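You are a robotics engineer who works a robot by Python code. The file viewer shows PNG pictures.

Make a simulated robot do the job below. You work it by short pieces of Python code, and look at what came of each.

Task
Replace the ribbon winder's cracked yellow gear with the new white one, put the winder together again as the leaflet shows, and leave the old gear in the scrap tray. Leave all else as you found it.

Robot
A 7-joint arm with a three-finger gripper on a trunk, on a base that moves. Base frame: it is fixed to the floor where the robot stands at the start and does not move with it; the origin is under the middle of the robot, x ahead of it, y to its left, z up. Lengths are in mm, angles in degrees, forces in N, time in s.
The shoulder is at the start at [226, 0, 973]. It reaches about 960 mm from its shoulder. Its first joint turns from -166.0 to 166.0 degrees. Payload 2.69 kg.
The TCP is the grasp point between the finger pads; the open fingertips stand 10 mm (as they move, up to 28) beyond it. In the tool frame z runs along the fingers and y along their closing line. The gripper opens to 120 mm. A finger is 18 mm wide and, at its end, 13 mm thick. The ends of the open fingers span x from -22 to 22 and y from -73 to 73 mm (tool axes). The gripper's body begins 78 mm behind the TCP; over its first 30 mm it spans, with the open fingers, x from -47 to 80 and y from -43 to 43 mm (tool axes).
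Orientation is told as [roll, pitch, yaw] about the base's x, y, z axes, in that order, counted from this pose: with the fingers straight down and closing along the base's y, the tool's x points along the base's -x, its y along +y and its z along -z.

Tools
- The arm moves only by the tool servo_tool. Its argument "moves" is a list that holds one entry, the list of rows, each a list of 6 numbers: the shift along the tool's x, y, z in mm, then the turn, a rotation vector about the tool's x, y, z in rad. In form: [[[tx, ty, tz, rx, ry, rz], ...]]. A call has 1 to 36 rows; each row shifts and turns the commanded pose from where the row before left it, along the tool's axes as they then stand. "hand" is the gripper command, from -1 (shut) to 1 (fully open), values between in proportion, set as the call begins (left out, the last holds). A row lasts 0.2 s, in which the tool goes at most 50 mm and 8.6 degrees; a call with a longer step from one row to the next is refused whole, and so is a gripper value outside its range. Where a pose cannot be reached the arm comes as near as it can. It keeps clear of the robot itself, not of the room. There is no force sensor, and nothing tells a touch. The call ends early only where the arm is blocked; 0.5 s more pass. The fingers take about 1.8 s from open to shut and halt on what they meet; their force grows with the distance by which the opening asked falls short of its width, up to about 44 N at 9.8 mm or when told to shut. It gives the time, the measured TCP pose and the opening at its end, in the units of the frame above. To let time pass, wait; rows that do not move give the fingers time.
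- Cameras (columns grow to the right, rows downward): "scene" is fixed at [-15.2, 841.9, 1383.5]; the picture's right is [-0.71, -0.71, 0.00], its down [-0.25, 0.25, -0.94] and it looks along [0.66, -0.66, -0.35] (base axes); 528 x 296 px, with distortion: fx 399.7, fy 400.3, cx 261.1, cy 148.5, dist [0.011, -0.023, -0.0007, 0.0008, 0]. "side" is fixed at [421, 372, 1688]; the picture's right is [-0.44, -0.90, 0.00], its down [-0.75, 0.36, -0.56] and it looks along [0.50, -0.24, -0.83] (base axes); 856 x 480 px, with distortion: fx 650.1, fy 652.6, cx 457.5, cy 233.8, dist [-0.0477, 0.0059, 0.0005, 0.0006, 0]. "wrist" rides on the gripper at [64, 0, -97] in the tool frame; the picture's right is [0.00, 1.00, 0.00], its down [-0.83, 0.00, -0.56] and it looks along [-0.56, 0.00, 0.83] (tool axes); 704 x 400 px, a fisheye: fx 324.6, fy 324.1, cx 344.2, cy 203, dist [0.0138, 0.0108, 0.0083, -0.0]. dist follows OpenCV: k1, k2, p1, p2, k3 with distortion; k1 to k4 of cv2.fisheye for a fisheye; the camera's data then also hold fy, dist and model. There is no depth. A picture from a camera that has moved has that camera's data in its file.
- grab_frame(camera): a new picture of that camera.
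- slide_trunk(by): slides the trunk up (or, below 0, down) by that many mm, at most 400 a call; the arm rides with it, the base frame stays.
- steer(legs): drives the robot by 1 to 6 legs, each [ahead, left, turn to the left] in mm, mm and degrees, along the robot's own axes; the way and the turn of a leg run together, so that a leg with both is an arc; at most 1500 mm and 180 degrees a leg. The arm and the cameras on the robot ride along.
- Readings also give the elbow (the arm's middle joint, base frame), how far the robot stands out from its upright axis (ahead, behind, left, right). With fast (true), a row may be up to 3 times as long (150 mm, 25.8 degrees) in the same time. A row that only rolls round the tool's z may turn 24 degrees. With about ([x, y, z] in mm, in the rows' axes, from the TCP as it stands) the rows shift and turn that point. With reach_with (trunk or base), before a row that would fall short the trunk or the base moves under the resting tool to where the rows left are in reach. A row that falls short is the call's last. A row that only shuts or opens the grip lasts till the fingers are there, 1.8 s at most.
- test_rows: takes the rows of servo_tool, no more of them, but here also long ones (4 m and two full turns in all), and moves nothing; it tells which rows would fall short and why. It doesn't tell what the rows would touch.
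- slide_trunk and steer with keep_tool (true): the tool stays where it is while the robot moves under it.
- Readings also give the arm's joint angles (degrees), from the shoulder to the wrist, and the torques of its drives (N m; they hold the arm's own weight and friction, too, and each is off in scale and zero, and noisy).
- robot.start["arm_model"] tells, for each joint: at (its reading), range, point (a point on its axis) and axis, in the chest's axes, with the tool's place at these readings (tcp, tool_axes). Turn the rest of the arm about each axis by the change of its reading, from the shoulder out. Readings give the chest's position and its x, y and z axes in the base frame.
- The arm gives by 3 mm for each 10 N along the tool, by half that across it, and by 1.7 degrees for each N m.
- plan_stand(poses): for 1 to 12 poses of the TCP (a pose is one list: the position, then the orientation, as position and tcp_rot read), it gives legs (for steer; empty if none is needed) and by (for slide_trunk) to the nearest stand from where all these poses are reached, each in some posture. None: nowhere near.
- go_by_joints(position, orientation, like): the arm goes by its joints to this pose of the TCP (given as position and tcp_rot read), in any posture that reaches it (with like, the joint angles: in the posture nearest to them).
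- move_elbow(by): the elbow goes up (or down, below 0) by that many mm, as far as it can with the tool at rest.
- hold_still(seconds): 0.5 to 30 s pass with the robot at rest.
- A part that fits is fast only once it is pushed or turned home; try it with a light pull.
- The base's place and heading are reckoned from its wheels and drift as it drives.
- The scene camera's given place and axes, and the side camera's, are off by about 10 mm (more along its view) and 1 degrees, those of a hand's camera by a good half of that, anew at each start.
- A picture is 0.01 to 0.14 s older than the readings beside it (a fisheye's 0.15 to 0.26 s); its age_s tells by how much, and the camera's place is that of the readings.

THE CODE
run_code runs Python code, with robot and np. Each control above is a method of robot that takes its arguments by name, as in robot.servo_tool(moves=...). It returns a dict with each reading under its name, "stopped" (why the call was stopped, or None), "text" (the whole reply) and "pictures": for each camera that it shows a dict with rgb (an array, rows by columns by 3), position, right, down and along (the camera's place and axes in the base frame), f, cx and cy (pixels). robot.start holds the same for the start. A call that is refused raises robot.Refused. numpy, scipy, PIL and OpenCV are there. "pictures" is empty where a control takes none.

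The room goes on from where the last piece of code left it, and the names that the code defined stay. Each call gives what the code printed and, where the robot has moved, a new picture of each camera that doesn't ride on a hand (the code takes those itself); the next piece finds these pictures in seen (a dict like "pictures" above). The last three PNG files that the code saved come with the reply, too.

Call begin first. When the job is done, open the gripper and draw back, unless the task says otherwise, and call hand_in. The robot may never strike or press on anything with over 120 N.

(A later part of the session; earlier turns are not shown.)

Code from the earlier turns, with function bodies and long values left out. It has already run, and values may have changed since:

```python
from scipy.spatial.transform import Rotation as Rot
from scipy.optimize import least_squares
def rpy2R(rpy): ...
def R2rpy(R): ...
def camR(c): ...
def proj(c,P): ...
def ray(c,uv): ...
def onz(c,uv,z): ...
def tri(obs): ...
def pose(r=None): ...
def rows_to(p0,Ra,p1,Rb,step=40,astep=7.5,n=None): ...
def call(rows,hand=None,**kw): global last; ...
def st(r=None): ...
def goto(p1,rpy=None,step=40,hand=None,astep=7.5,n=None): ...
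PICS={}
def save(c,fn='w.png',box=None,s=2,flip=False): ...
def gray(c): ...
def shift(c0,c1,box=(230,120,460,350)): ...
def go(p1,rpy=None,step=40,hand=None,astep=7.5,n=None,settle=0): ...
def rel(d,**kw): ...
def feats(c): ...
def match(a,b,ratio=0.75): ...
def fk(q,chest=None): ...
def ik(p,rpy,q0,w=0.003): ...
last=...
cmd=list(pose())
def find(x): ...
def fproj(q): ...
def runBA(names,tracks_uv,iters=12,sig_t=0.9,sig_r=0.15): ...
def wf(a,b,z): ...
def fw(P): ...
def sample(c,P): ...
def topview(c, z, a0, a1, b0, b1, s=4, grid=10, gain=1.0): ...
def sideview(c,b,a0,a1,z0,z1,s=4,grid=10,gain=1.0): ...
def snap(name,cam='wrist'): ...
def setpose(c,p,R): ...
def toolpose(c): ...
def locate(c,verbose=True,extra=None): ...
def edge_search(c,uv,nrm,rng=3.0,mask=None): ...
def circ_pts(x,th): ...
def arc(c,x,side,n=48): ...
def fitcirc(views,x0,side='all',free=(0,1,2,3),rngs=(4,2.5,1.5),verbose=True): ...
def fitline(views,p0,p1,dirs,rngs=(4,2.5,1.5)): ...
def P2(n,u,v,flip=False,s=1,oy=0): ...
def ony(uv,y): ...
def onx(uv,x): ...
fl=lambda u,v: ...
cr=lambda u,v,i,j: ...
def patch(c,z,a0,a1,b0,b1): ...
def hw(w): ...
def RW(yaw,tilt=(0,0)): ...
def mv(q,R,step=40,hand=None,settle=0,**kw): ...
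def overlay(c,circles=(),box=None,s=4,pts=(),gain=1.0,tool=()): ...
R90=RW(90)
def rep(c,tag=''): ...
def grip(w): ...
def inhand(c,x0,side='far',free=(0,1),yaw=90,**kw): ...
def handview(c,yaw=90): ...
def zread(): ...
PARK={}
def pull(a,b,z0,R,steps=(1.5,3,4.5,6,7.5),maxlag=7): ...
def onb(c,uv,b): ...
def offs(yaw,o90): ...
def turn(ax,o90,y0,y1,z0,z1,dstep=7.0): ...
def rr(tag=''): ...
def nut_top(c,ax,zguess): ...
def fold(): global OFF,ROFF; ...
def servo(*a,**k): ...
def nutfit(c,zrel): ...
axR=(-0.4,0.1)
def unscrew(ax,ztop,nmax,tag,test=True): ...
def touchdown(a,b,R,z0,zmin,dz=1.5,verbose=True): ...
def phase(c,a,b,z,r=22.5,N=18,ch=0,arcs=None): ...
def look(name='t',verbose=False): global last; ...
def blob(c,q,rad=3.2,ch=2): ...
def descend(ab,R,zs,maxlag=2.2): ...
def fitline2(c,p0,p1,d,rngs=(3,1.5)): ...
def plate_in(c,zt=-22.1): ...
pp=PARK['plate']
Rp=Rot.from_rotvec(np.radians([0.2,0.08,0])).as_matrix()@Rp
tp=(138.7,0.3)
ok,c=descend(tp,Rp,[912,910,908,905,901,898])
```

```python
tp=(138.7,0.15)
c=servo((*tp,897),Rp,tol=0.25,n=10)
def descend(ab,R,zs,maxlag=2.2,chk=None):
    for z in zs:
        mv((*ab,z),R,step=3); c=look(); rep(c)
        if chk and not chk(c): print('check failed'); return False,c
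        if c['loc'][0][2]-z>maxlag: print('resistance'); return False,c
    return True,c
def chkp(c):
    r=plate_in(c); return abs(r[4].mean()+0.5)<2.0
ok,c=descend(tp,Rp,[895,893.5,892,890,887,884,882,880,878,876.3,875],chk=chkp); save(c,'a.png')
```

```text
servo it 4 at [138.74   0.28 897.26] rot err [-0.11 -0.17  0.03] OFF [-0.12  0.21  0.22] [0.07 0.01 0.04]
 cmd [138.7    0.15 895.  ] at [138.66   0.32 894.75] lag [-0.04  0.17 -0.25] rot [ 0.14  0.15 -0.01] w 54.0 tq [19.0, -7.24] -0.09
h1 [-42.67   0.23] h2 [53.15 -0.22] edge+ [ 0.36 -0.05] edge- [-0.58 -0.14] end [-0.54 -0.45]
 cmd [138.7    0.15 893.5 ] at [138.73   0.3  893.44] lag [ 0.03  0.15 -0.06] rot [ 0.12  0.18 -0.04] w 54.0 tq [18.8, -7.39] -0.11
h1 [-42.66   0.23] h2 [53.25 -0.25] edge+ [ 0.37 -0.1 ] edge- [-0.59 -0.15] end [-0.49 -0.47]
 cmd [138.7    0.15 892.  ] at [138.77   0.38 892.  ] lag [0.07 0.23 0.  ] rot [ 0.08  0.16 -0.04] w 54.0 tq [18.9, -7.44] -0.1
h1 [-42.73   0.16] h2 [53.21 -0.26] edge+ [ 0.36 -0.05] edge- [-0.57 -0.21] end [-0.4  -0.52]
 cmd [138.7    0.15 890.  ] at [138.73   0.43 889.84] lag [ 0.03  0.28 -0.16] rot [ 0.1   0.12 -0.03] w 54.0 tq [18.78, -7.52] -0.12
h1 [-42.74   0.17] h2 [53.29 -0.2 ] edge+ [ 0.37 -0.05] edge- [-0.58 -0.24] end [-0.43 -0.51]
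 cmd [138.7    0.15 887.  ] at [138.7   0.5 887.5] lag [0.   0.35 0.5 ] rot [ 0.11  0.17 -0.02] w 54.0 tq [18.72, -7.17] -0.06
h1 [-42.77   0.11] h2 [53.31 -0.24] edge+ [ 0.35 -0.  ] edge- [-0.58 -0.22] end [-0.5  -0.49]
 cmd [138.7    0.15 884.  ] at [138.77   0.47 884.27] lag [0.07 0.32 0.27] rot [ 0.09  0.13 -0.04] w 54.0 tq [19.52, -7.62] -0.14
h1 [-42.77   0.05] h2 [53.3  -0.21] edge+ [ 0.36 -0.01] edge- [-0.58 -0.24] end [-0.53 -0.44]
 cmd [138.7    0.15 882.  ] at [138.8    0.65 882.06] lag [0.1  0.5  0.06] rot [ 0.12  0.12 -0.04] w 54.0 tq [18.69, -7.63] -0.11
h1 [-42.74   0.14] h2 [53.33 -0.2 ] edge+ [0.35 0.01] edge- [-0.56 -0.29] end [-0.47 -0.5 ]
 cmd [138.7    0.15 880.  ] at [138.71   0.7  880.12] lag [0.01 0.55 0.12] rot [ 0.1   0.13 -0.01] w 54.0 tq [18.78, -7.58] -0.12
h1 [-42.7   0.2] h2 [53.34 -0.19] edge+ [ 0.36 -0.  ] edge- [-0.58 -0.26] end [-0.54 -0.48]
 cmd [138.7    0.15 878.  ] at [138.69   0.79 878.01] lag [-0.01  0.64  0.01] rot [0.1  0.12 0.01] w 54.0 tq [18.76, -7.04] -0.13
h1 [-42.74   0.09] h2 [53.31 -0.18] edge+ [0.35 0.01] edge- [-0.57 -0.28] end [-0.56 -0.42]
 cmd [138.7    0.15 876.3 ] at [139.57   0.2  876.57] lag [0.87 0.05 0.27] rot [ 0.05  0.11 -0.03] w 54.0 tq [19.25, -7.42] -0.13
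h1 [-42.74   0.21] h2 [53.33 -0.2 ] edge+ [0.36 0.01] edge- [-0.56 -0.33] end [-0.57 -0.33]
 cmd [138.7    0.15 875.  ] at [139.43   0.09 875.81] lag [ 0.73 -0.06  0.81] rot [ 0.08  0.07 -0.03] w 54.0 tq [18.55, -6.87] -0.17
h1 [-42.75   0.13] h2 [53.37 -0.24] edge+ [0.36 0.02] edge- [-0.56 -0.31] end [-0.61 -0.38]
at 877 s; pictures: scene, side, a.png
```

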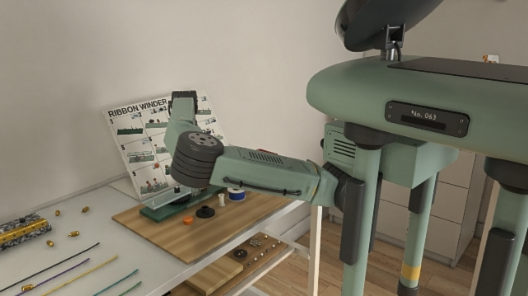

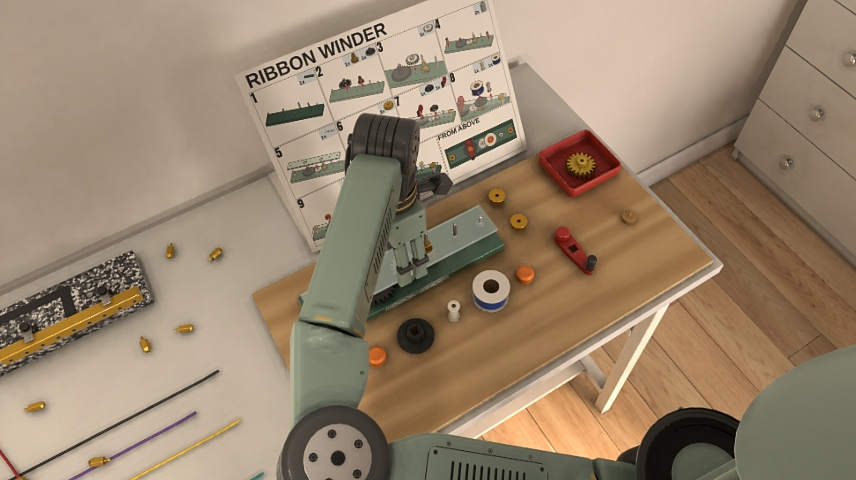

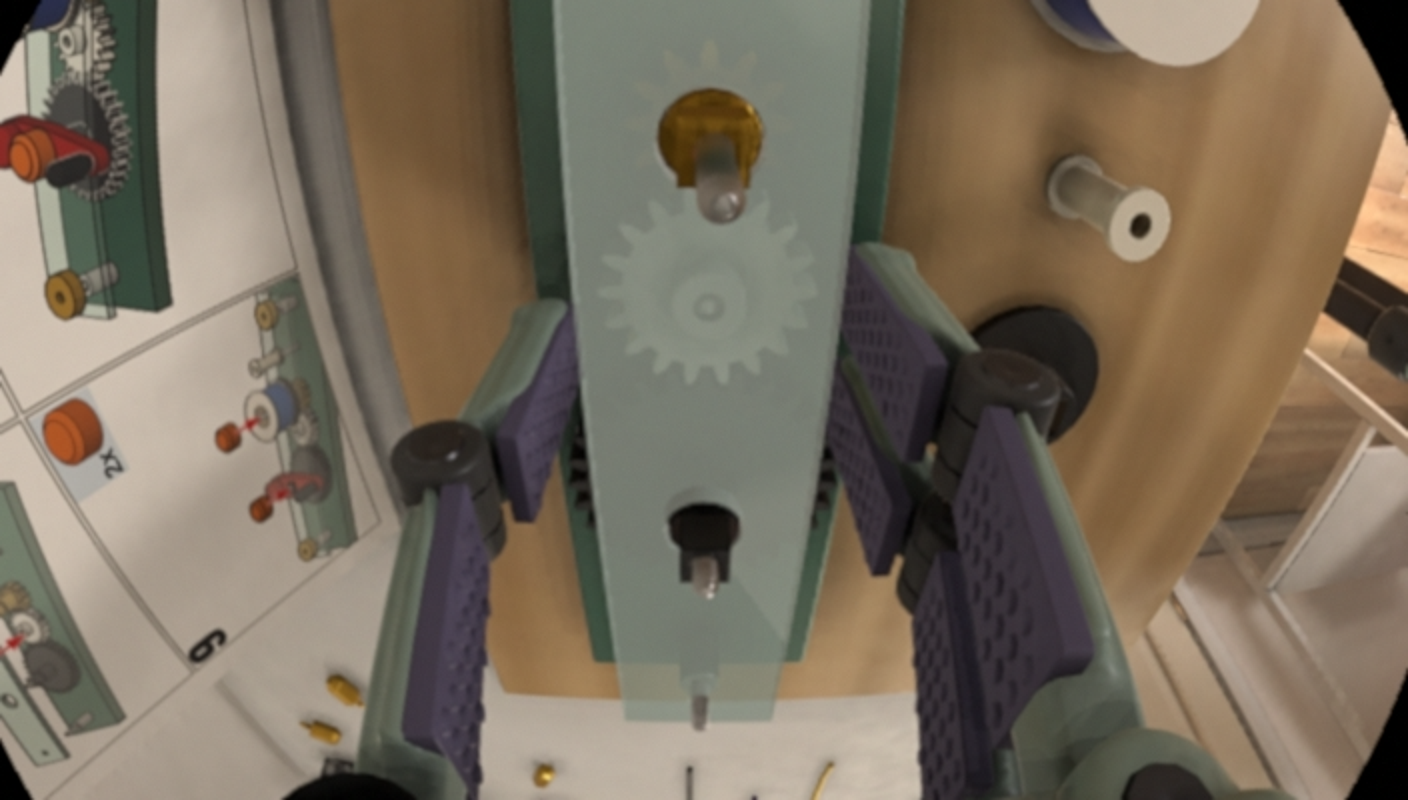

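```python
mv((*tp,876),Rp); grip(56); grip(66); mv((*tp,900),Rp,step=8); mv((*tp,945),R90)
def fetch_round(q,ztop,rfit,side,zgrip,ow,gw,offb,name,R=None,yaw=90,pre=None):
    "pick a round part standing at q; returns its in-hand circle"
    R=RW(yaw); o=offs(yaw,(0,offb))
    mv((q[0]-o[0],q[1]-o[1],945),R,hand=hw(ow)); mv((q[0]-o[0],q[1]-o[1],zgrip+28),R,step=25); c=servo((q[0]-o[0],q[1]-o[1],zgrip+26),R,tol=1.0,ztol=1,verbose=False)
    x=fitcirc([c],(q[0],q[1],ztop,rfit),side,free=(0,1),rngs=(4,2,1.2)); t=x[:2]-o
    mv((*t,zgrip+4),R,step=8); c=servo((*t,zgrip+1.0),R,tol=0.5,verbose=False); x=fitcirc([c],(x[0],x[1],ztop,rfit),side,free=(0,1),rngs=(2,1.2)); t=x[:2]-o
    c=servo((*t,zgrip),R,tol=0.45,name=name+'_pre2'); grip(pre or gw+12); grip(gw); c=look(name+'_g2'); rep(c); zg=c['loc'][0][2]
    x=inhand(c,(*o,ztop-zg,rfit),side,yaw=yaw,rngs=(2.5,1.2))
    mv((*t,zgrip+8),R,step=3); mv((*t,955),R,step=20); c=look(name+'_up2'); x=inhand(c,(*o,ztop-zg,rfit),side,yaw=yaw,rngs=(2.5,1.2)); print('w',last['width'])
    return x,c
xn,c=fetch_round(PARK['nutR'],824.7,3.15,'all',842.2,38,15,-0.9,'nutR')
i1=overlay(c,s=3,tool=())
tR=np.array(axR)-xn[:2]; mv((*tR,955),R90); c=servo((*tR,925),R90,tol=0.6,name='nutR_hov'); xn=inhand(c,xn,'all',rngs=(2,1.2))
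save(np.hstack([i1,overlay(c,[(*axR,854.3,3),(*axR,866.3,2.2)],s=3)]),'a.png',s=1)
```

```text
[-65.24 -16.53 824.7    3.15] n 48 med 0.16
[-65.24 -16.13 824.7    3.15] n 48 med 0.14
servo it 0 at [-65.26 -15.5  842.19] rot err [-0.29 -0.14  0.08] OFF [0. 0. 0.] [0. 0. 0.]
 cmd [-65.24 -15.23 842.2 ] at [-65.23 -15.44 842.18] lag [ 0.02 -0.21 -0.02] rot [ 0.31  0.14 -0.08] w 26.6 tq [18.54, -6.93] -0.12
[ -0.18  -0.98 -17.48   3.15] n 48 med 0.11
[ -1.59  -1.06 -17.48   3.15] n 6 med 0.27
w 15.5
servo it 0 at [  0.7    1.36 925.57] rot err [-0.01 -0.21  0.15] OFF [0. 0. 0.] [0. 0. 0.]
Traceback (most recent call last):
  File "code78", line 15, in <module>
    tR=np.array(axR)-xn[:2]; mv((*tR,955),R90); c=servo((*tR,925),R90,tol=0.6,name='nutR_hov'); xn=inhand(c,xn,'all',rngs=(2,1.2))
                                                                                                   ~~~~~~^^^^^^^^^^^^^^^^^^^^^^^^^
  File "code28", line 3, in inhand
    d=dict(c); setpose(d,wf(0,0,0),RW(yaw)); return fitcirc([d],x0,side,free,**kw)
                                                    ~~~~~~~^^^^^^^^^^^^^^^^^^^^^^^
  File "code20", line 31, in fitcirc
    s=least_squares(f,x[free],loss='cauchy',f_scale=0.4); x[free]=s.x
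  File "code20", line 30, in f
    return np.concatenate([((proj(c,circ_pts(z,th))-e)*nr).sum(1) for c,th,e,nr in obs])
           ~~~~~~~~~~~~~~^^^^^^^^^^^^^^^^^^^^^^^^^^^^^^^^^^^^^^^^^^^^^^^^^^^^^^^^^^^^^^^
ValueError: need at least one array to concatenate
at 907 s; pictures: scene, side
```

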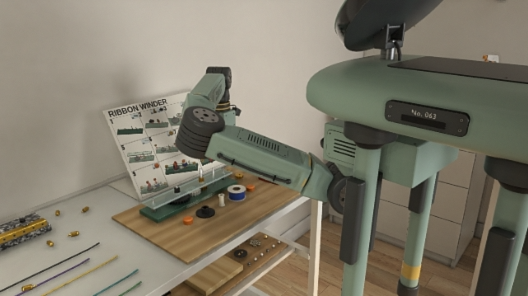

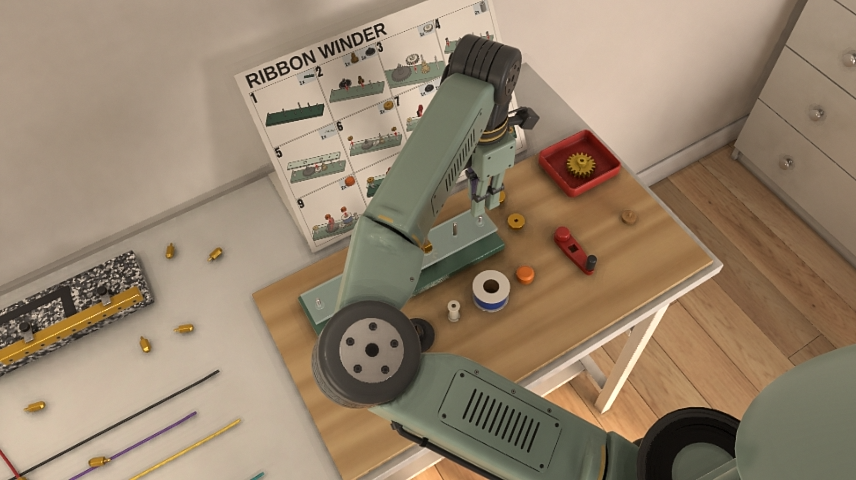

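```python
mv((-40,0,925),R90,hand=hw(38)); mv((-62,-16,880),R90); c=look('nutR_lost')
save(np.vstack([np.hstack([overlay(PICS['nutR_pre2'],s=3),overlay(PICS['nutR_g2'],s=3)]),np.hstack([overlay(PICS['nutR_up2'],s=3,box=(224,20,464,250)),overlay(c,s=3,box=(224,20,464,250))])]),'a.png',s=1)
```

```text
at 909 s; pictures: scene, side, a.png
```

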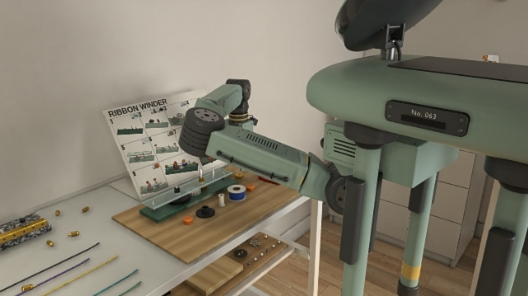

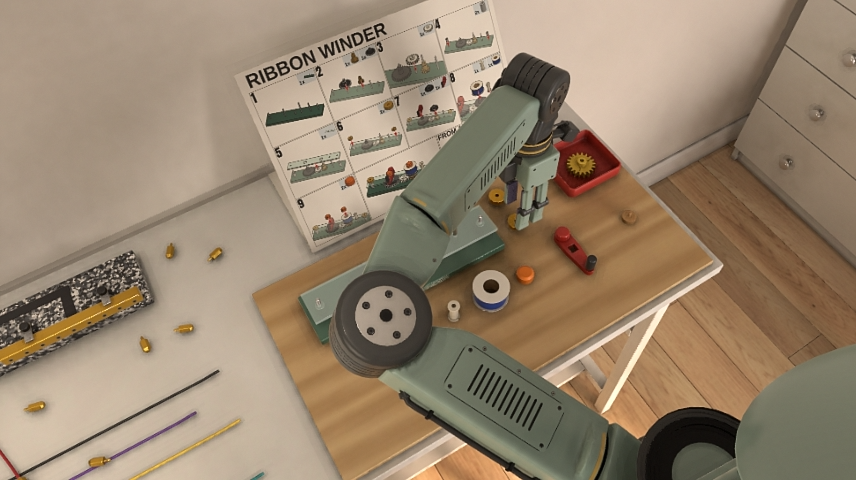

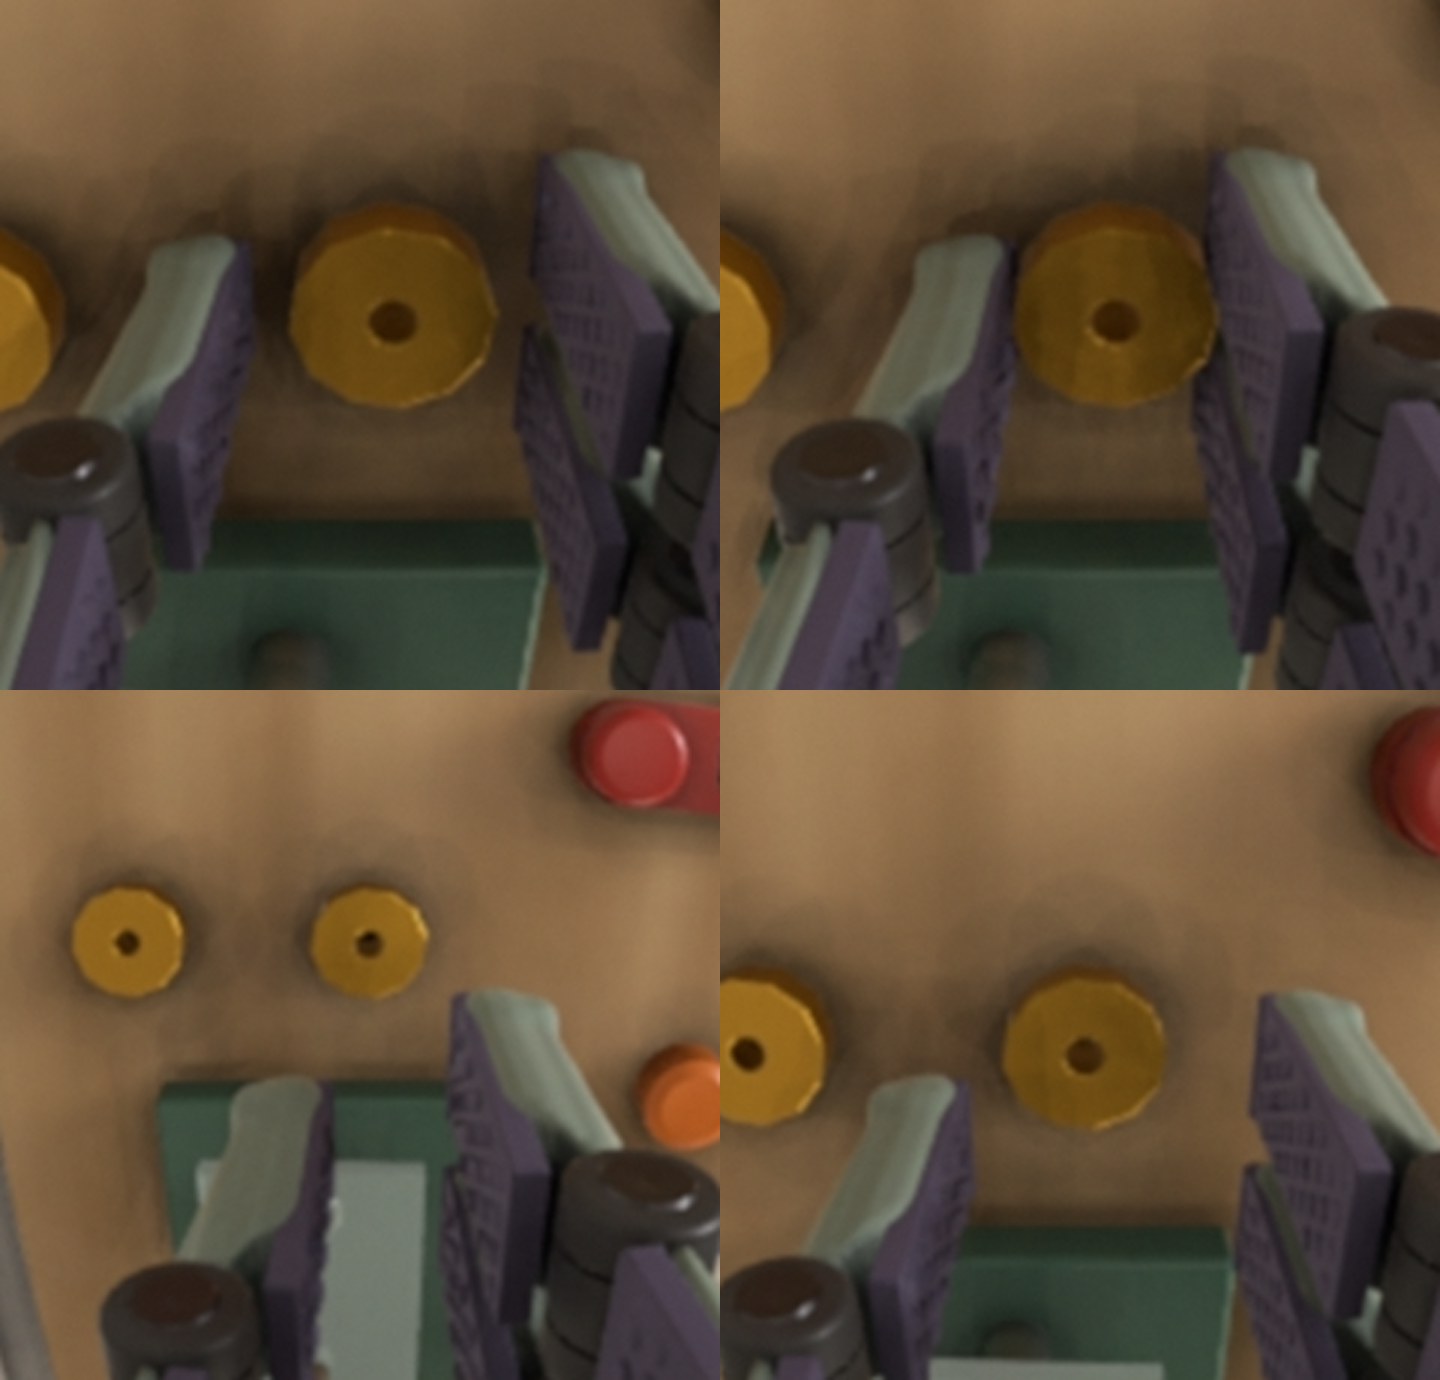

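```python
def fetch_round(q,ztop,rfit,side,zgrip,ow,gw,offb,name,yaw=90,pre=None,wmin=None):
    "pick a round part standing at q; returns its in-hand circle"
    R=RW(yaw); o=offs(yaw,(0,offb))
    if fw(cmd[0])[2]>900 or np.linalg.norm(fw(cmd[0])[:2]-q[:2])>15: mv((q[0]-o[0],q[1]-o[1],945),R,hand=hw(ow))
    mv((q[0]-o[0],q[1]-o[1],zgrip+28),R,step=25,hand=hw(ow)); c=servo((q[0]-o[0],q[1]-o[1],zgrip+26),R,tol=1.0,ztol=1,verbose=False)
    x=fitcirc([c],(q[0],q[1],ztop,rfit),side,free=(0,1),rngs=(4,2,1.2)); t=x[:2]-o
    mv((*t,zgrip+4),R,step=8); c=servo((*t,zgrip+1.0),R,tol=0.5,verbose=False); x=fitcirc([c],(x[0],x[1],ztop,rfit),side,free=(0,1),rngs=(2,1.2)); t=x[:2]-o
    c=servo((*t,zgrip),R,tol=0.45,name=name+'_pre2')
    if pre: grip(pre)
    w0=grip(gw); c=look(name+'_g2'); rep(c); zg=c['loc'][0][2]
    x=inhand(c,(*o,ztop-zg,rfit),side,yaw=yaw,rngs=(2.5,1.2))
    for dz,stp in ((2,1),(6,2),(20,5)):
        mv((*t,zgrip+dz),R,step=stp); c=look(name+'_l%d'%dz); print('dz',dz,'w',last['width'],end=' ')
        if last['width']<w0-1.5: print('LOST'); return None,c
        x=inhand(c,x,side,yaw=yaw,rngs=(2.5,1.2))
    mv((*t,955),R,step=10); c=look(name+'_up2'); print('w',last['width'],end=' ')
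    if last['width']<w0-1.5: print('LOST'); return None,c
    x=inhand(c,x,side,yaw=yaw,rngs=(2.5,1.2))
    return x,c
c=PICS['nutR_lost']; q=fw(onz(c,(224+(1085-720-1)/3,20+(1056-690-1)/3),824.7)); print(q)
xn,c=fetch_round(q,824.7,3.15,'all',839.6,38,12,-0.9,'nutR',pre=30)
save(overlay(c,s=4),'a.png',s=1)
```

```text
[-62.11 -13.38 824.7 ]
[-62.13 -13.42 824.7    3.15] n 48 med 0.1
[-62.21 -13.17 824.7    3.15] n 48 med 0.14
servo it 1 at [-62.3  -12.   839.72] rot err [ 0.   -0.13  0.1 ] OFF [ 0.07 -0.14 -0.17] [-0.02 -0.03  0.04]
 cmd [-62.21 -12.27 839.6 ] at [-62.29 -12.08 839.74] lag [-0.08  0.19  0.14] rot [-0.    0.13 -0.12] w 26.5 tq [18.4, -7.09] -0.08
[  0.24  -0.97 -15.04   3.15] n 48 med 0.13
dz 2 w 26.5 [  0.24  -0.95 -15.04   3.15] n 48 med 0.13
dz 6 w 26.5 [  0.24  -0.95 -15.04   3.15] n 48 med 0.17
dz 20 w 26.5 [  0.26  -0.97 -15.04   3.15] n 48 med 0.16
w 26.4 [  0.76  -0.96 -15.04   3.15] n 48 med 0.19
at 927 s; pictures: scene, side, a.png
```

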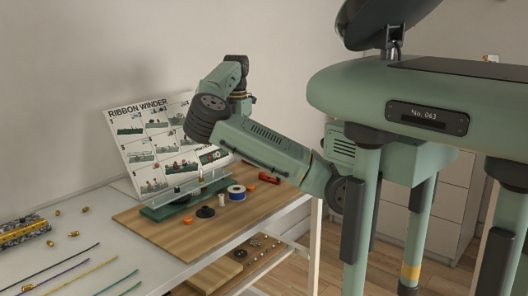

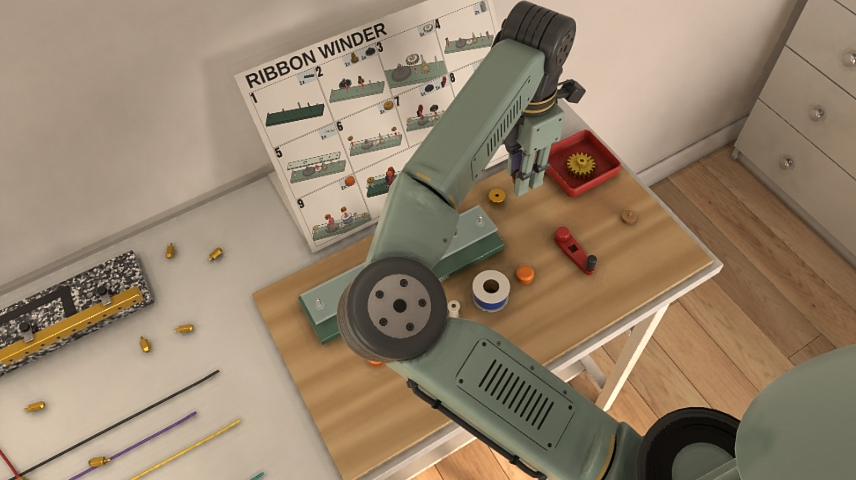

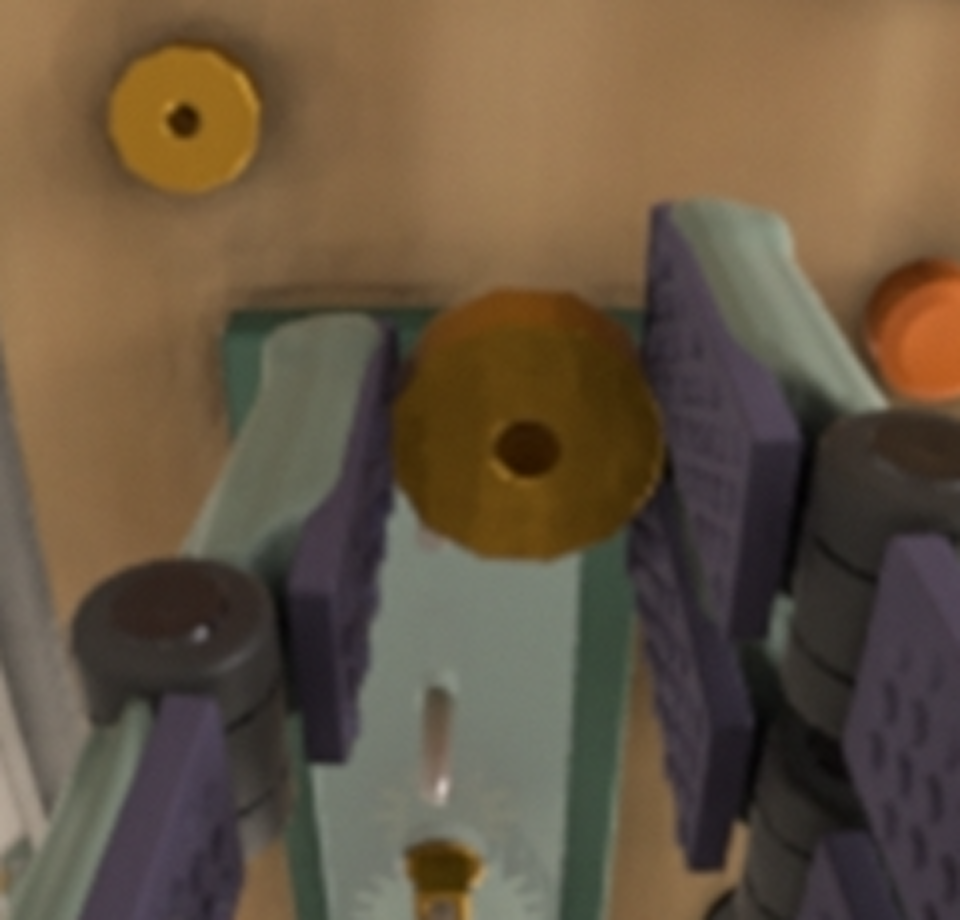

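```python
c=look('nutR_up3'); print(last['width']); inhand(c,xn,'all',rngs=(2,1.2))
save(np.hstack([overlay(PICS[n],s=5,box=(306,125,402,225),gain=1.8,tool=()) for n in ('nutR_l20','nutR_up2','nutR_up3')]),'a.png',s=1)
for n in ('nutR_l20','nutR_up2','nutR_up3'): print(n,*nutfit(PICS[n],-15.04))
```

```text
26.4
[  0.77  -0.94 -15.04   3.15] n 48 med 0.17
nutR_l20 [  1.01  -0.61 -15.04  13.1 ] [  0.57  -0.8  -25.94  13.1 ]
nutR_up2 [  1.29  -0.66 -15.04  13.1 ] [  1.07  -0.95 -25.94  13.1 ]
nutR_up3 [  1.31  -0.68 -15.04  13.1 ] [  1.01  -1.09 -25.94  13.1 ]
at 927 s; pictures: scene, side, a.png
```

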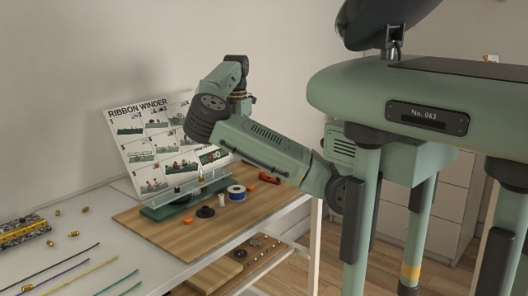

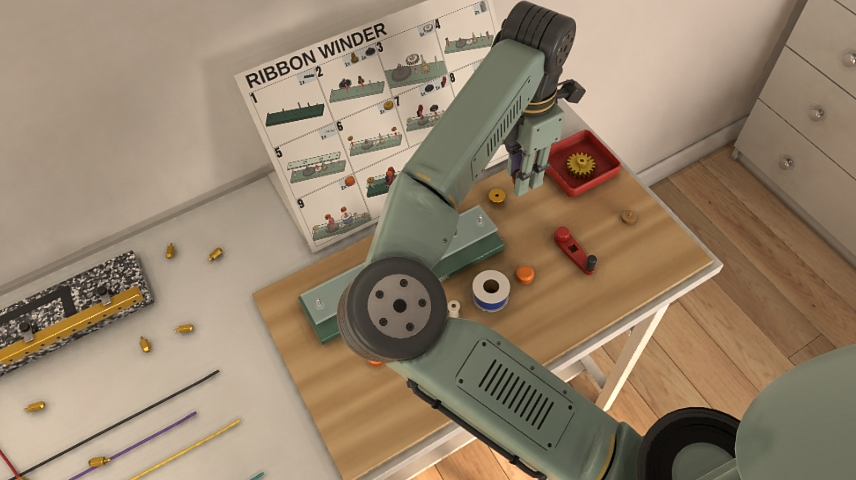

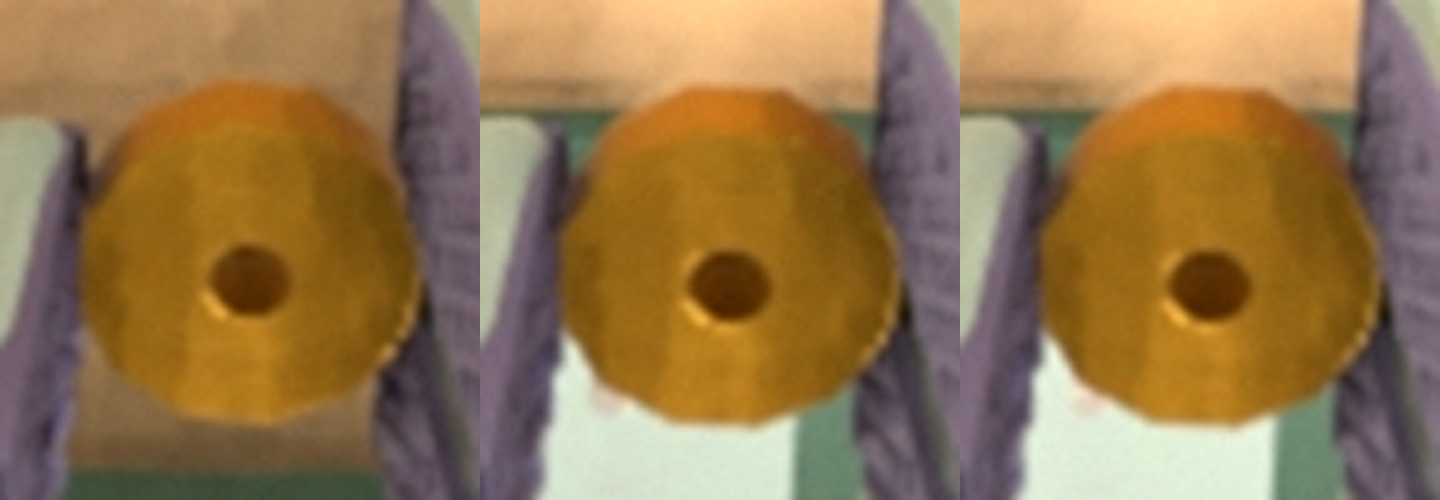

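```python
on=np.array([0.77,-0.95]); axR=(-0.45,0.1); tR=np.array(axR)-on
mv((*tR,955),R90,step=15); mv((*tR,928),R90,step=10); c=servo((*tR,925),R90,tol=0.6,name='nutR_hov'); xn=inhand(c,(*on,-15.04,3.15),'all',rngs=(2,1.2)); i1=overlay(c,[(*axR,854.3,3),(*axR,866.3,2.2)],s=3)
on=xn[:2]; tR=np.array(axR)-on
mv((*tR,901),R90,step=6); c=servo((*tR,898),R90,tol=0.25,n=12); print(last['width'])
ok,c=descend(tR,R90,[896,894.5,893,891,889.5,888,886.5],maxlag=1.8); inhand(c,xn,'all',rngs=(2,1.2))
save(np.hstack([i1,overlay(c,s=3)]),'a.png',s=1)
```

```text
servo it 0 at [ -1.     0.52 925.33] rot err [-0.02 -0.21  0.17] OFF [0. 0. 0.] [0. 0. 0.]
[  0.79  -0.92 -15.04   3.15] n 48 med 0.16
servo it 0 at [ -1.19   0.82 897.63] rot err [ 0.01 -0.2   0.16] OFF [0. 0. 0.] [0. 0. 0.]
26.4
 cmd [ -1.24   1.02 896.  ] at [ -1.19   0.88 895.42] lag [ 0.06 -0.14 -0.58] rot [ 0.01  0.21 -0.16] w 26.4 tq [18.25, -7.14] -0.07
 cmd [ -1.24   1.02 894.5 ] at [ -1.15   0.89 894.24] lag [ 0.09 -0.13 -0.26] rot [ 0.    0.21 -0.18] w 26.4 tq [18.38, -7.32] -0.1
 cmd [ -1.24   1.02 893.  ] at [ -1.17   0.89 892.45] lag [ 0.07 -0.13 -0.55] rot [ 0.02  0.18 -0.18] w 26.4 tq [18.52, -6.92] -0.14
 cmd [ -1.24   1.02 891.  ] at [ -1.16   0.85 890.38] lag [ 0.08 -0.18 -0.62] rot [ 0.01  0.21 -0.19] w 26.4 tq [18.65, -7.07] -0.07
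 cmd [ -1.24   1.02 889.5 ] at [ -1.21   0.91 889.1 ] lag [ 0.03 -0.11 -0.4 ] rot [-0.    0.17 -0.18] w 26.4 tq [18.71, -7.22] -0.14
 cmd [ -1.24   1.02 888.  ] at [ -0.95   0.85 887.07] lag [ 0.29 -0.18 -0.93] rot [ 0.09  0.19 -0.16] w 26.4 tq [19.46, -8.02] -0.07
 cmd [ -1.24   1.02 886.5 ] at [ -0.97   0.93 887.09] lag [ 0.28 -0.1   0.59] rot [ 0.07  0.19 -0.17] w 26.4 tq [18.37, -7.43] -0.1
[  0.8   -0.92 -15.04   3.15] n 48 med 0.15
at 940 s; pictures: scene, side, a.png
```

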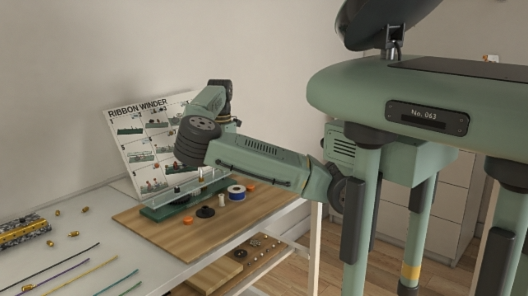

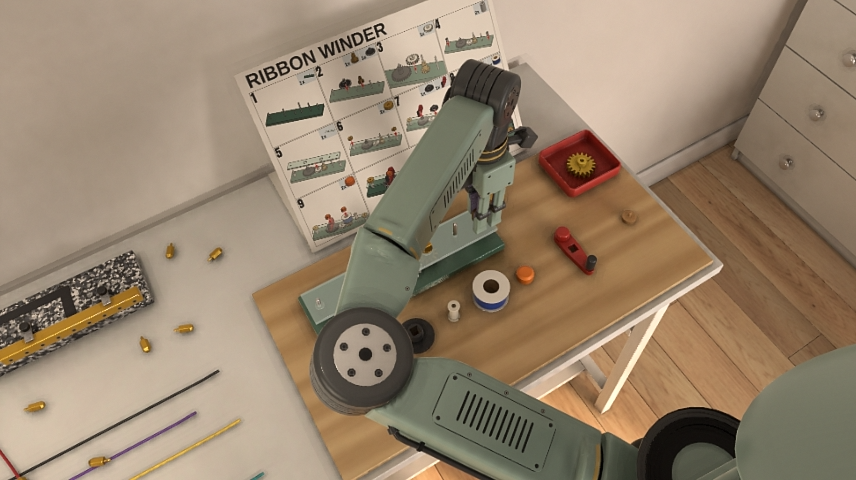

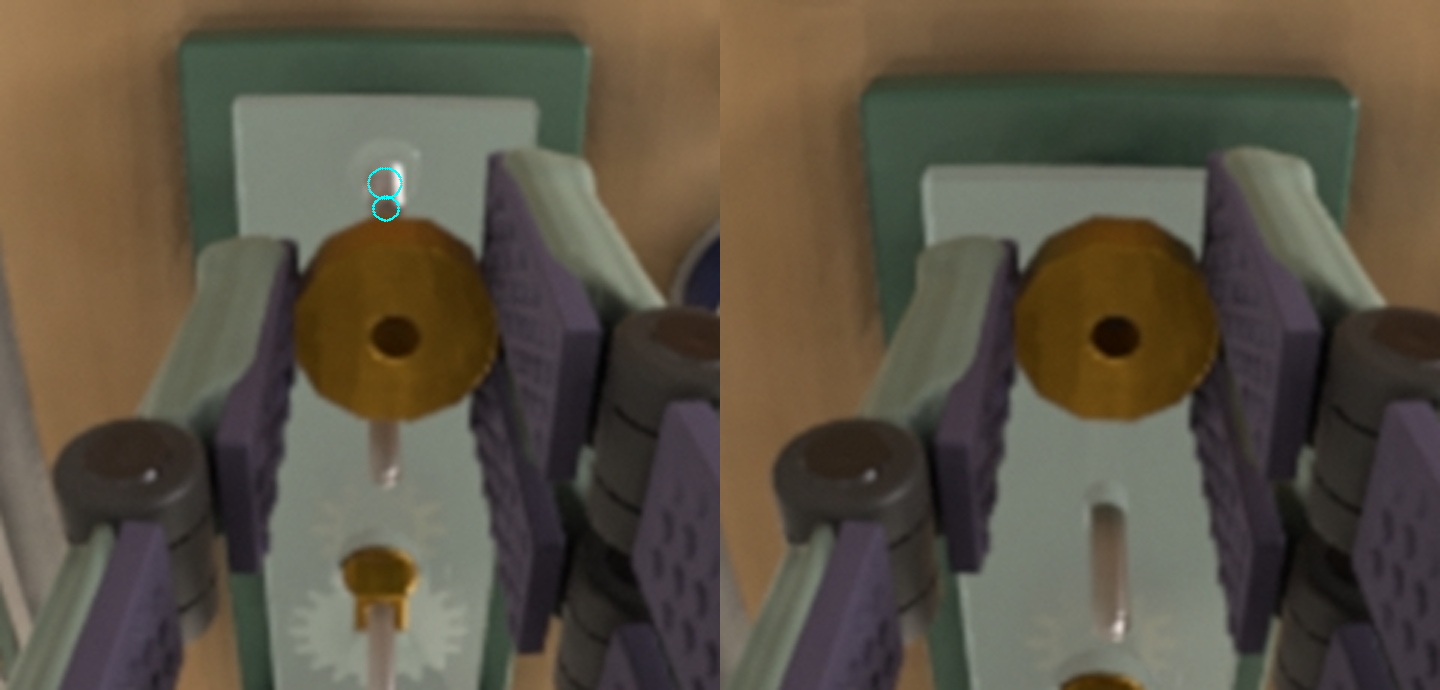

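```python
oR=(0.45,-0.85)
turn(axR,oR,90,270,886.6,886.6,dstep=8); c=look(); rep(c,'270'); print('read',fw(c['prior'][0]))
turn(axR,oR,270,90,886.2,885.4,dstep=8); c=look(); rep(c,'90'); z1=c['loc'][0][2]; inhand(c,xn,'all',rngs=(2,1.2))
mv((*(np.array(axR)-oR),z1+2.5),R90); c=look(); rep(c,'pull')
mv((*(np.array(axR)-oR),z1),R90); c=look(); rep(c,'back')
save(overlay(c,s=4,gain=1.5),'a.png',s=1)
```

```text
270 cmd [  0.    -0.75 886.6 ] at [ -0.07   0.19 886.89] lag [-0.07  0.94  0.29] rot [-0.37 -0.24  0.4 ] w 26.4 tq [18.45, -6.89] -0.11
read [ -1.16   1.26 887.5 ]
90 cmd [ -0.9    0.95 885.4 ] at [ -0.21   2.04 885.35] lag [ 0.69  1.09 -0.05] rot [ 0.06  0.14 -0.01] w 26.4 tq [19.29, -8.08] -0.08
[  0.87  -1.14 -15.04   3.15] n 48 med 0.13
pull cmd [ -0.9    0.95 887.85] at [ -0.2    2.15 885.3 ] lag [ 0.7   1.2  -2.55] rot [ 0.09  0.18 -0.01] w 26.4 tq [20.62, -9.26] -0.11
back cmd [ -0.9    0.95 885.35] at [ -0.23   2.02 885.32] lag [ 0.67  1.07 -0.02] rot [ 0.06  0.17 -0.03] w 26.4 tq [19.02, -7.96] -0.15
at 952 s; pictures: scene, side, a.png
```

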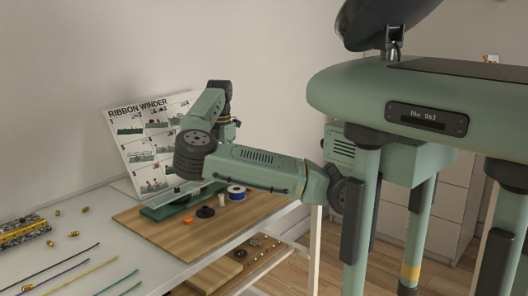

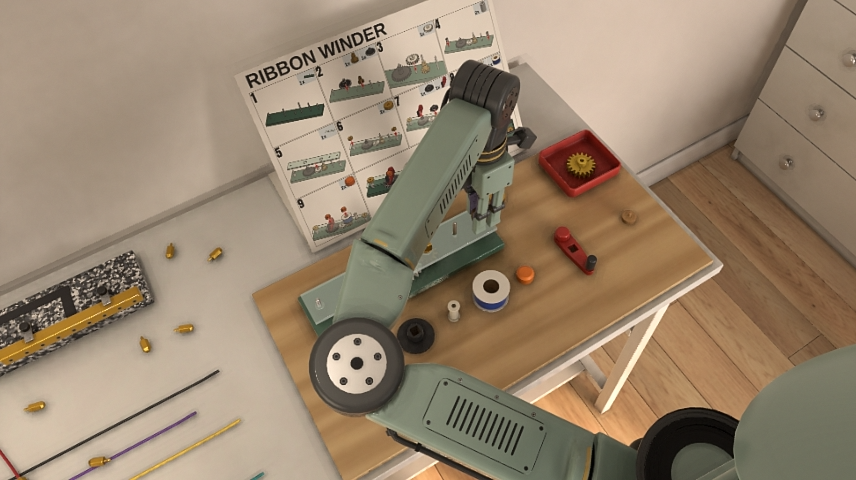

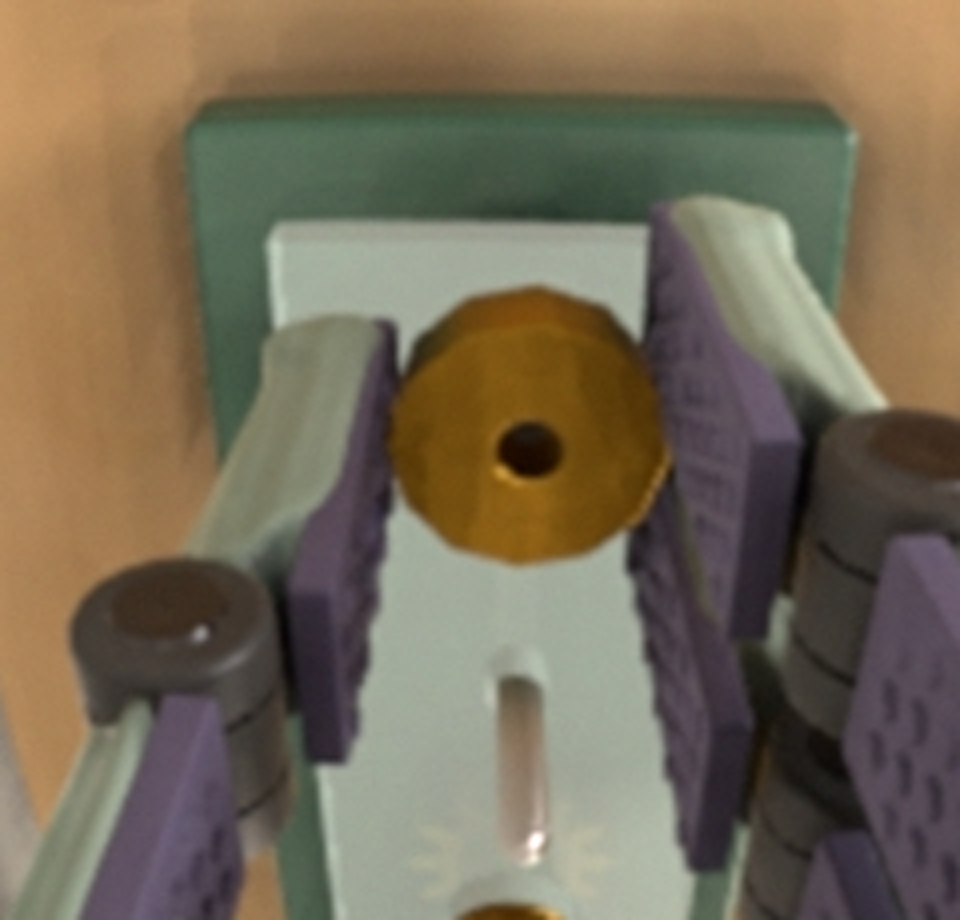

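```python
grip(34); c=look('n1',True); rep(c); c2=servo((-0.3,0.8,888),R90,name='n2'); locate(c2)
for n in ('nutR_pre','nutR_2','n1','n2'):
    c=PICS[n]; print(n,fw(c['loc'][0]),'base right end',fitline2(c,(-21,-35,815),(-21,35,815),(1,0,0)),'base back',fitline2(c,(-15,42.3,825),(20,42.3,825),(0,1,0)),'plate back',fitline2(c,(-12,27.4,854.3),(-2,27.4,854.3),(0,1,0)),end=' '); fitcirc([c],(-0.4,0.1,871,3.15),'far',free=(1,2),rngs=(4,2,1.2))
save(np.hstack([topview(PICS[n],866,-25,55,-25,25,s=9,grid=5,gain=1.5) for n in ('nutR_pre','n2')]),'a.png',s=1)
```

```text
locate n 116 / 130 d [-0.39 -0.28  0.17 -0.04  0.    0.03] sd [0.13 0.12 0.19]
 cmd [ -0.9    0.95 885.35] at [ -0.78   1.13 885.29] lag [ 0.12  0.18 -0.06] rot [ 0.04  0.16 -0.07] w 33.6 tq [18.75, -7.2] -0.12
servo it 4 at [ -0.5    0.87 887.9 ] rot err [0.28 0.18 0.02] OFF [-0.17 -0.39 -0.62] [-0.05 -0.23  0.06]
locate n 131 / 151 d [-1.05  0.29  0.61 -0.05 -0.01  0.06] sd [0.13 0.12 0.19]
nutR_pre [ -0.08   0.99 886.16] base right end [-0.9  -0.73] base back [0.43 0.35] plate back [-0.18 -0.17] [ -0.4   -0.08 868.13   3.15] n 24 med 0.08
nutR_2 [ -0.1    0.79 886.17] base right end [-0.65 -0.82] base back [0.44 0.27] plate back [0.06 0.09] [ -0.4   -0.08 868.76   3.15] n 24 med 0.07
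n1 [ -0.78   1.13 885.29] base right end [-0.63 -0.34] base back [1.35 0.96] plate back [1.1  0.34] [ -0.4    0.79 872.35   3.15] n 24 med 0.07
n2 [ -0.5    0.87 887.9 ] base right end [-0.52 -0.29] base back [1.42 1.19] plate back [1.15 0.85] [ -0.4    0.94 872.37   3.15] n 24 med 0.07
at 961 s; pictures: scene, side, a.png
```

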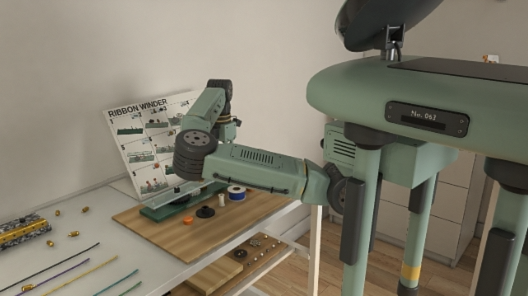

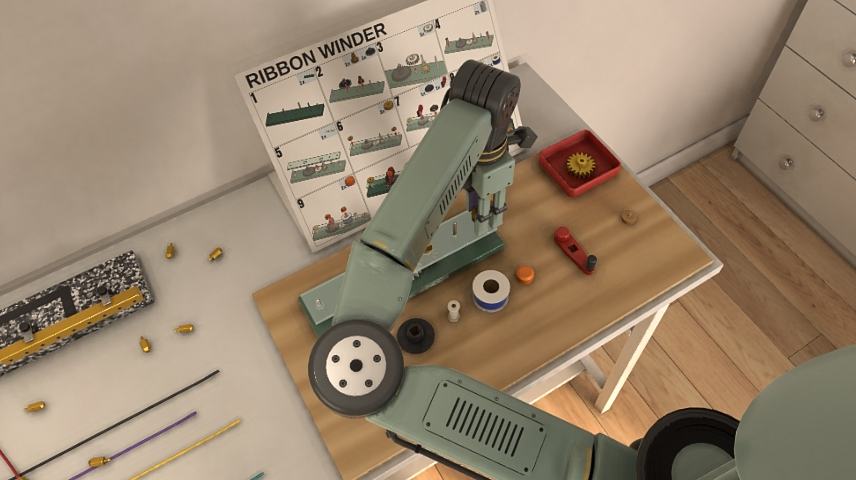

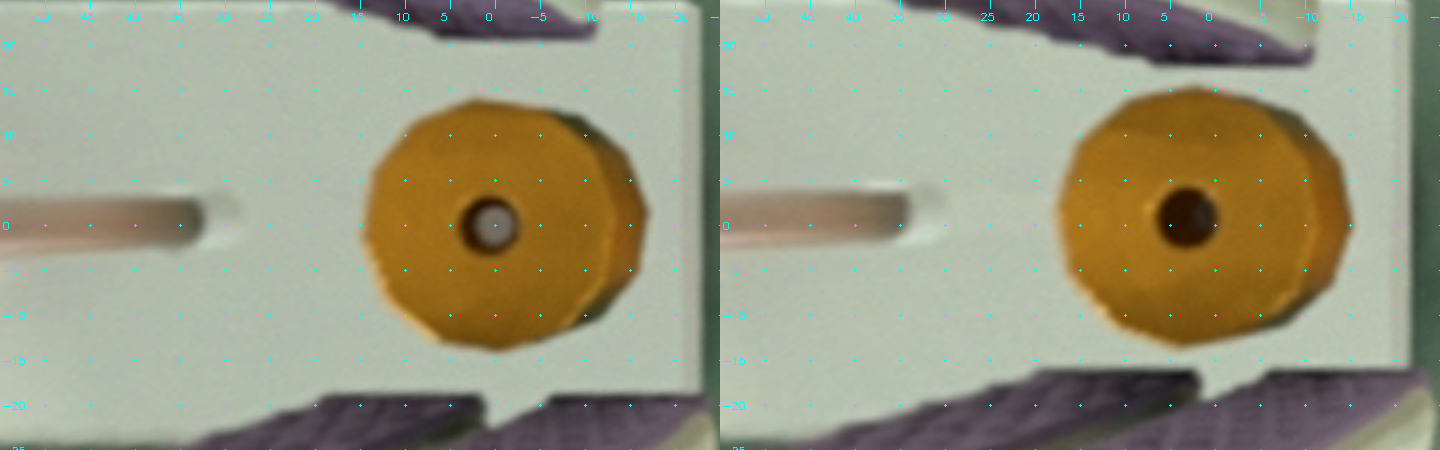

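```python
def nut_servo(yaw,ztcp,ztop,axg,tol=0.4,n=7,name='t'):
    "centre the open hand on the nut by the nut's own bore; returns the axis in command coordinates"
    R=RW(yaw); o=offs(yaw,(0.0,-0.9)); ax=np.array(axg,float)
    for i in range(n):
        if i: mv((*(ax-o),ztcp+1.5),R)
        mv((*(ax-o),ztcp),R); c=look(name); z=0.5*(c['loc'][0][2]+c['prior'][0][2]) if yaw!=90 else c['loc'][0][2]
        x=inhand(c,(0,-0.9,ztop-z,3.15),'far',rngs=(4,2,1.2),verbose=False); e=offs(yaw,(x[0],x[1]+0.9))
        if np.hypot(*e)<tol: break
        if i<n-1: ax=ax+e*(0.8 if np.hypot(*e)>1 else 0.5)
    return ax+e*0.5,c,x,z
def rotlag(c):
    return np.degrees(Rot.from_matrix(c['prior'][1]@cmd[1].T).as_rotvec())[2]
def screw_stroke(ax,ztop,ys=(225,180,135,90),tmax=0.3):
    zt=ztop+15.5
    turn(ax,(0,-0.9),90,270,fw(cmd[0])[2],zt,dstep=20)
    a2,c,x,z=nut_servo(270,zt,ztop,ax); t0=last['joint torques'][6]; r0=rotlag(c)
    grip(29); grip(14); y=270; out=[]; zc=zt; tight=False
    for y1 in ys:
        z1=zt-0.4-0.62*(270-y1)/180; turn(a2,(0,-0.9),y,y1,zc,z1,dstep=6); zc=z1; y=y1; c=look('scr')
        out.append((y,last['joint torques'][6],round(rotlag(c)-r0,2),round(float(c['prior'][0][2]),1),last['width']))
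        if abs(last['joint torques'][6]+0.11)>tmax: tight=True; break
    print('ax',a2,'inhand',x[:2],'t0',t0,out)
    return tight,y,a2,zc
def nut_measure(ax,ztop,name='t'):
    c=look(name); x=fitcirc([c],(ax[0],ax[1],ztop,3.15),'far',free=(1,2),rngs=(4,2,1.2),verbose=False); return x,c
axR=np.array([-0.1,0.9]); ztR=871.85
for k in range(3):
    tight,y,a2,zc=screw_stroke(axR,ztR); grip(34)
    if tight: break
    x,c=nut_measure(axR,ztR-0.6); print('nut',x,'base',fitline2(c,(-21,-35,815),(-21,35,815),(1,0,0)),fitline2(c,(-15,42.3,825),(20,42.3,825),(0,1,0))); ztR-=0.62
save(overlay(c,s=4,gain=1.5),'a.png',s=1)
```

```text
ax [-0.3   0.92] inhand [-0.02 -0.88] t0 -0.06 [(225, -0.06, np.float64(0.21), 886.9, 26.5), (180, -0.09, np.float64(0.28), 886.6, 26.5), (135, -0.09, np.float64(0.01), 887.0, 26.5), (90, -0.11, np.float64(0.19), 885.9, 26.5)]
nut [ -0.1    0.74 871.42   3.15] base [-0.63 -0.35] [1.37 0.93]
ax [-0.19  0.92] inhand [ 0.17 -0.94] t0 -0.08 [(225, -0.13, np.float64(0.25), 887.2, 26.2), (180, -0.08, np.float64(0.09), 886.3, 26.2), (135, -0.15, np.float64(0.02), 885.7, 26.2), (90, -0.15, np.float64(0.38), 885.3, 26.2)]
nut [ -0.1    0.8  870.66   3.15] base [-0.58 -0.47] [1.4  1.11]
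ax [0.11 0.59] inhand [-0.2  -0.95] t0 -0.11 [(225, -0.08, np.float64(0.27), 885.6, 26.4), (180, -0.08, np.float64(0.41), 884.8, 26.4), (135, -0.13, np.float64(0.32), 884.3, 26.4), (90, -0.11, np.float64(0.12), 884.0, 26.4)]
nut [ -0.1    0.85 870.06   3.15] base [-0.58 -0.46] [1.45 1.04]
at 1019 s; pictures: scene, side, a.png
```

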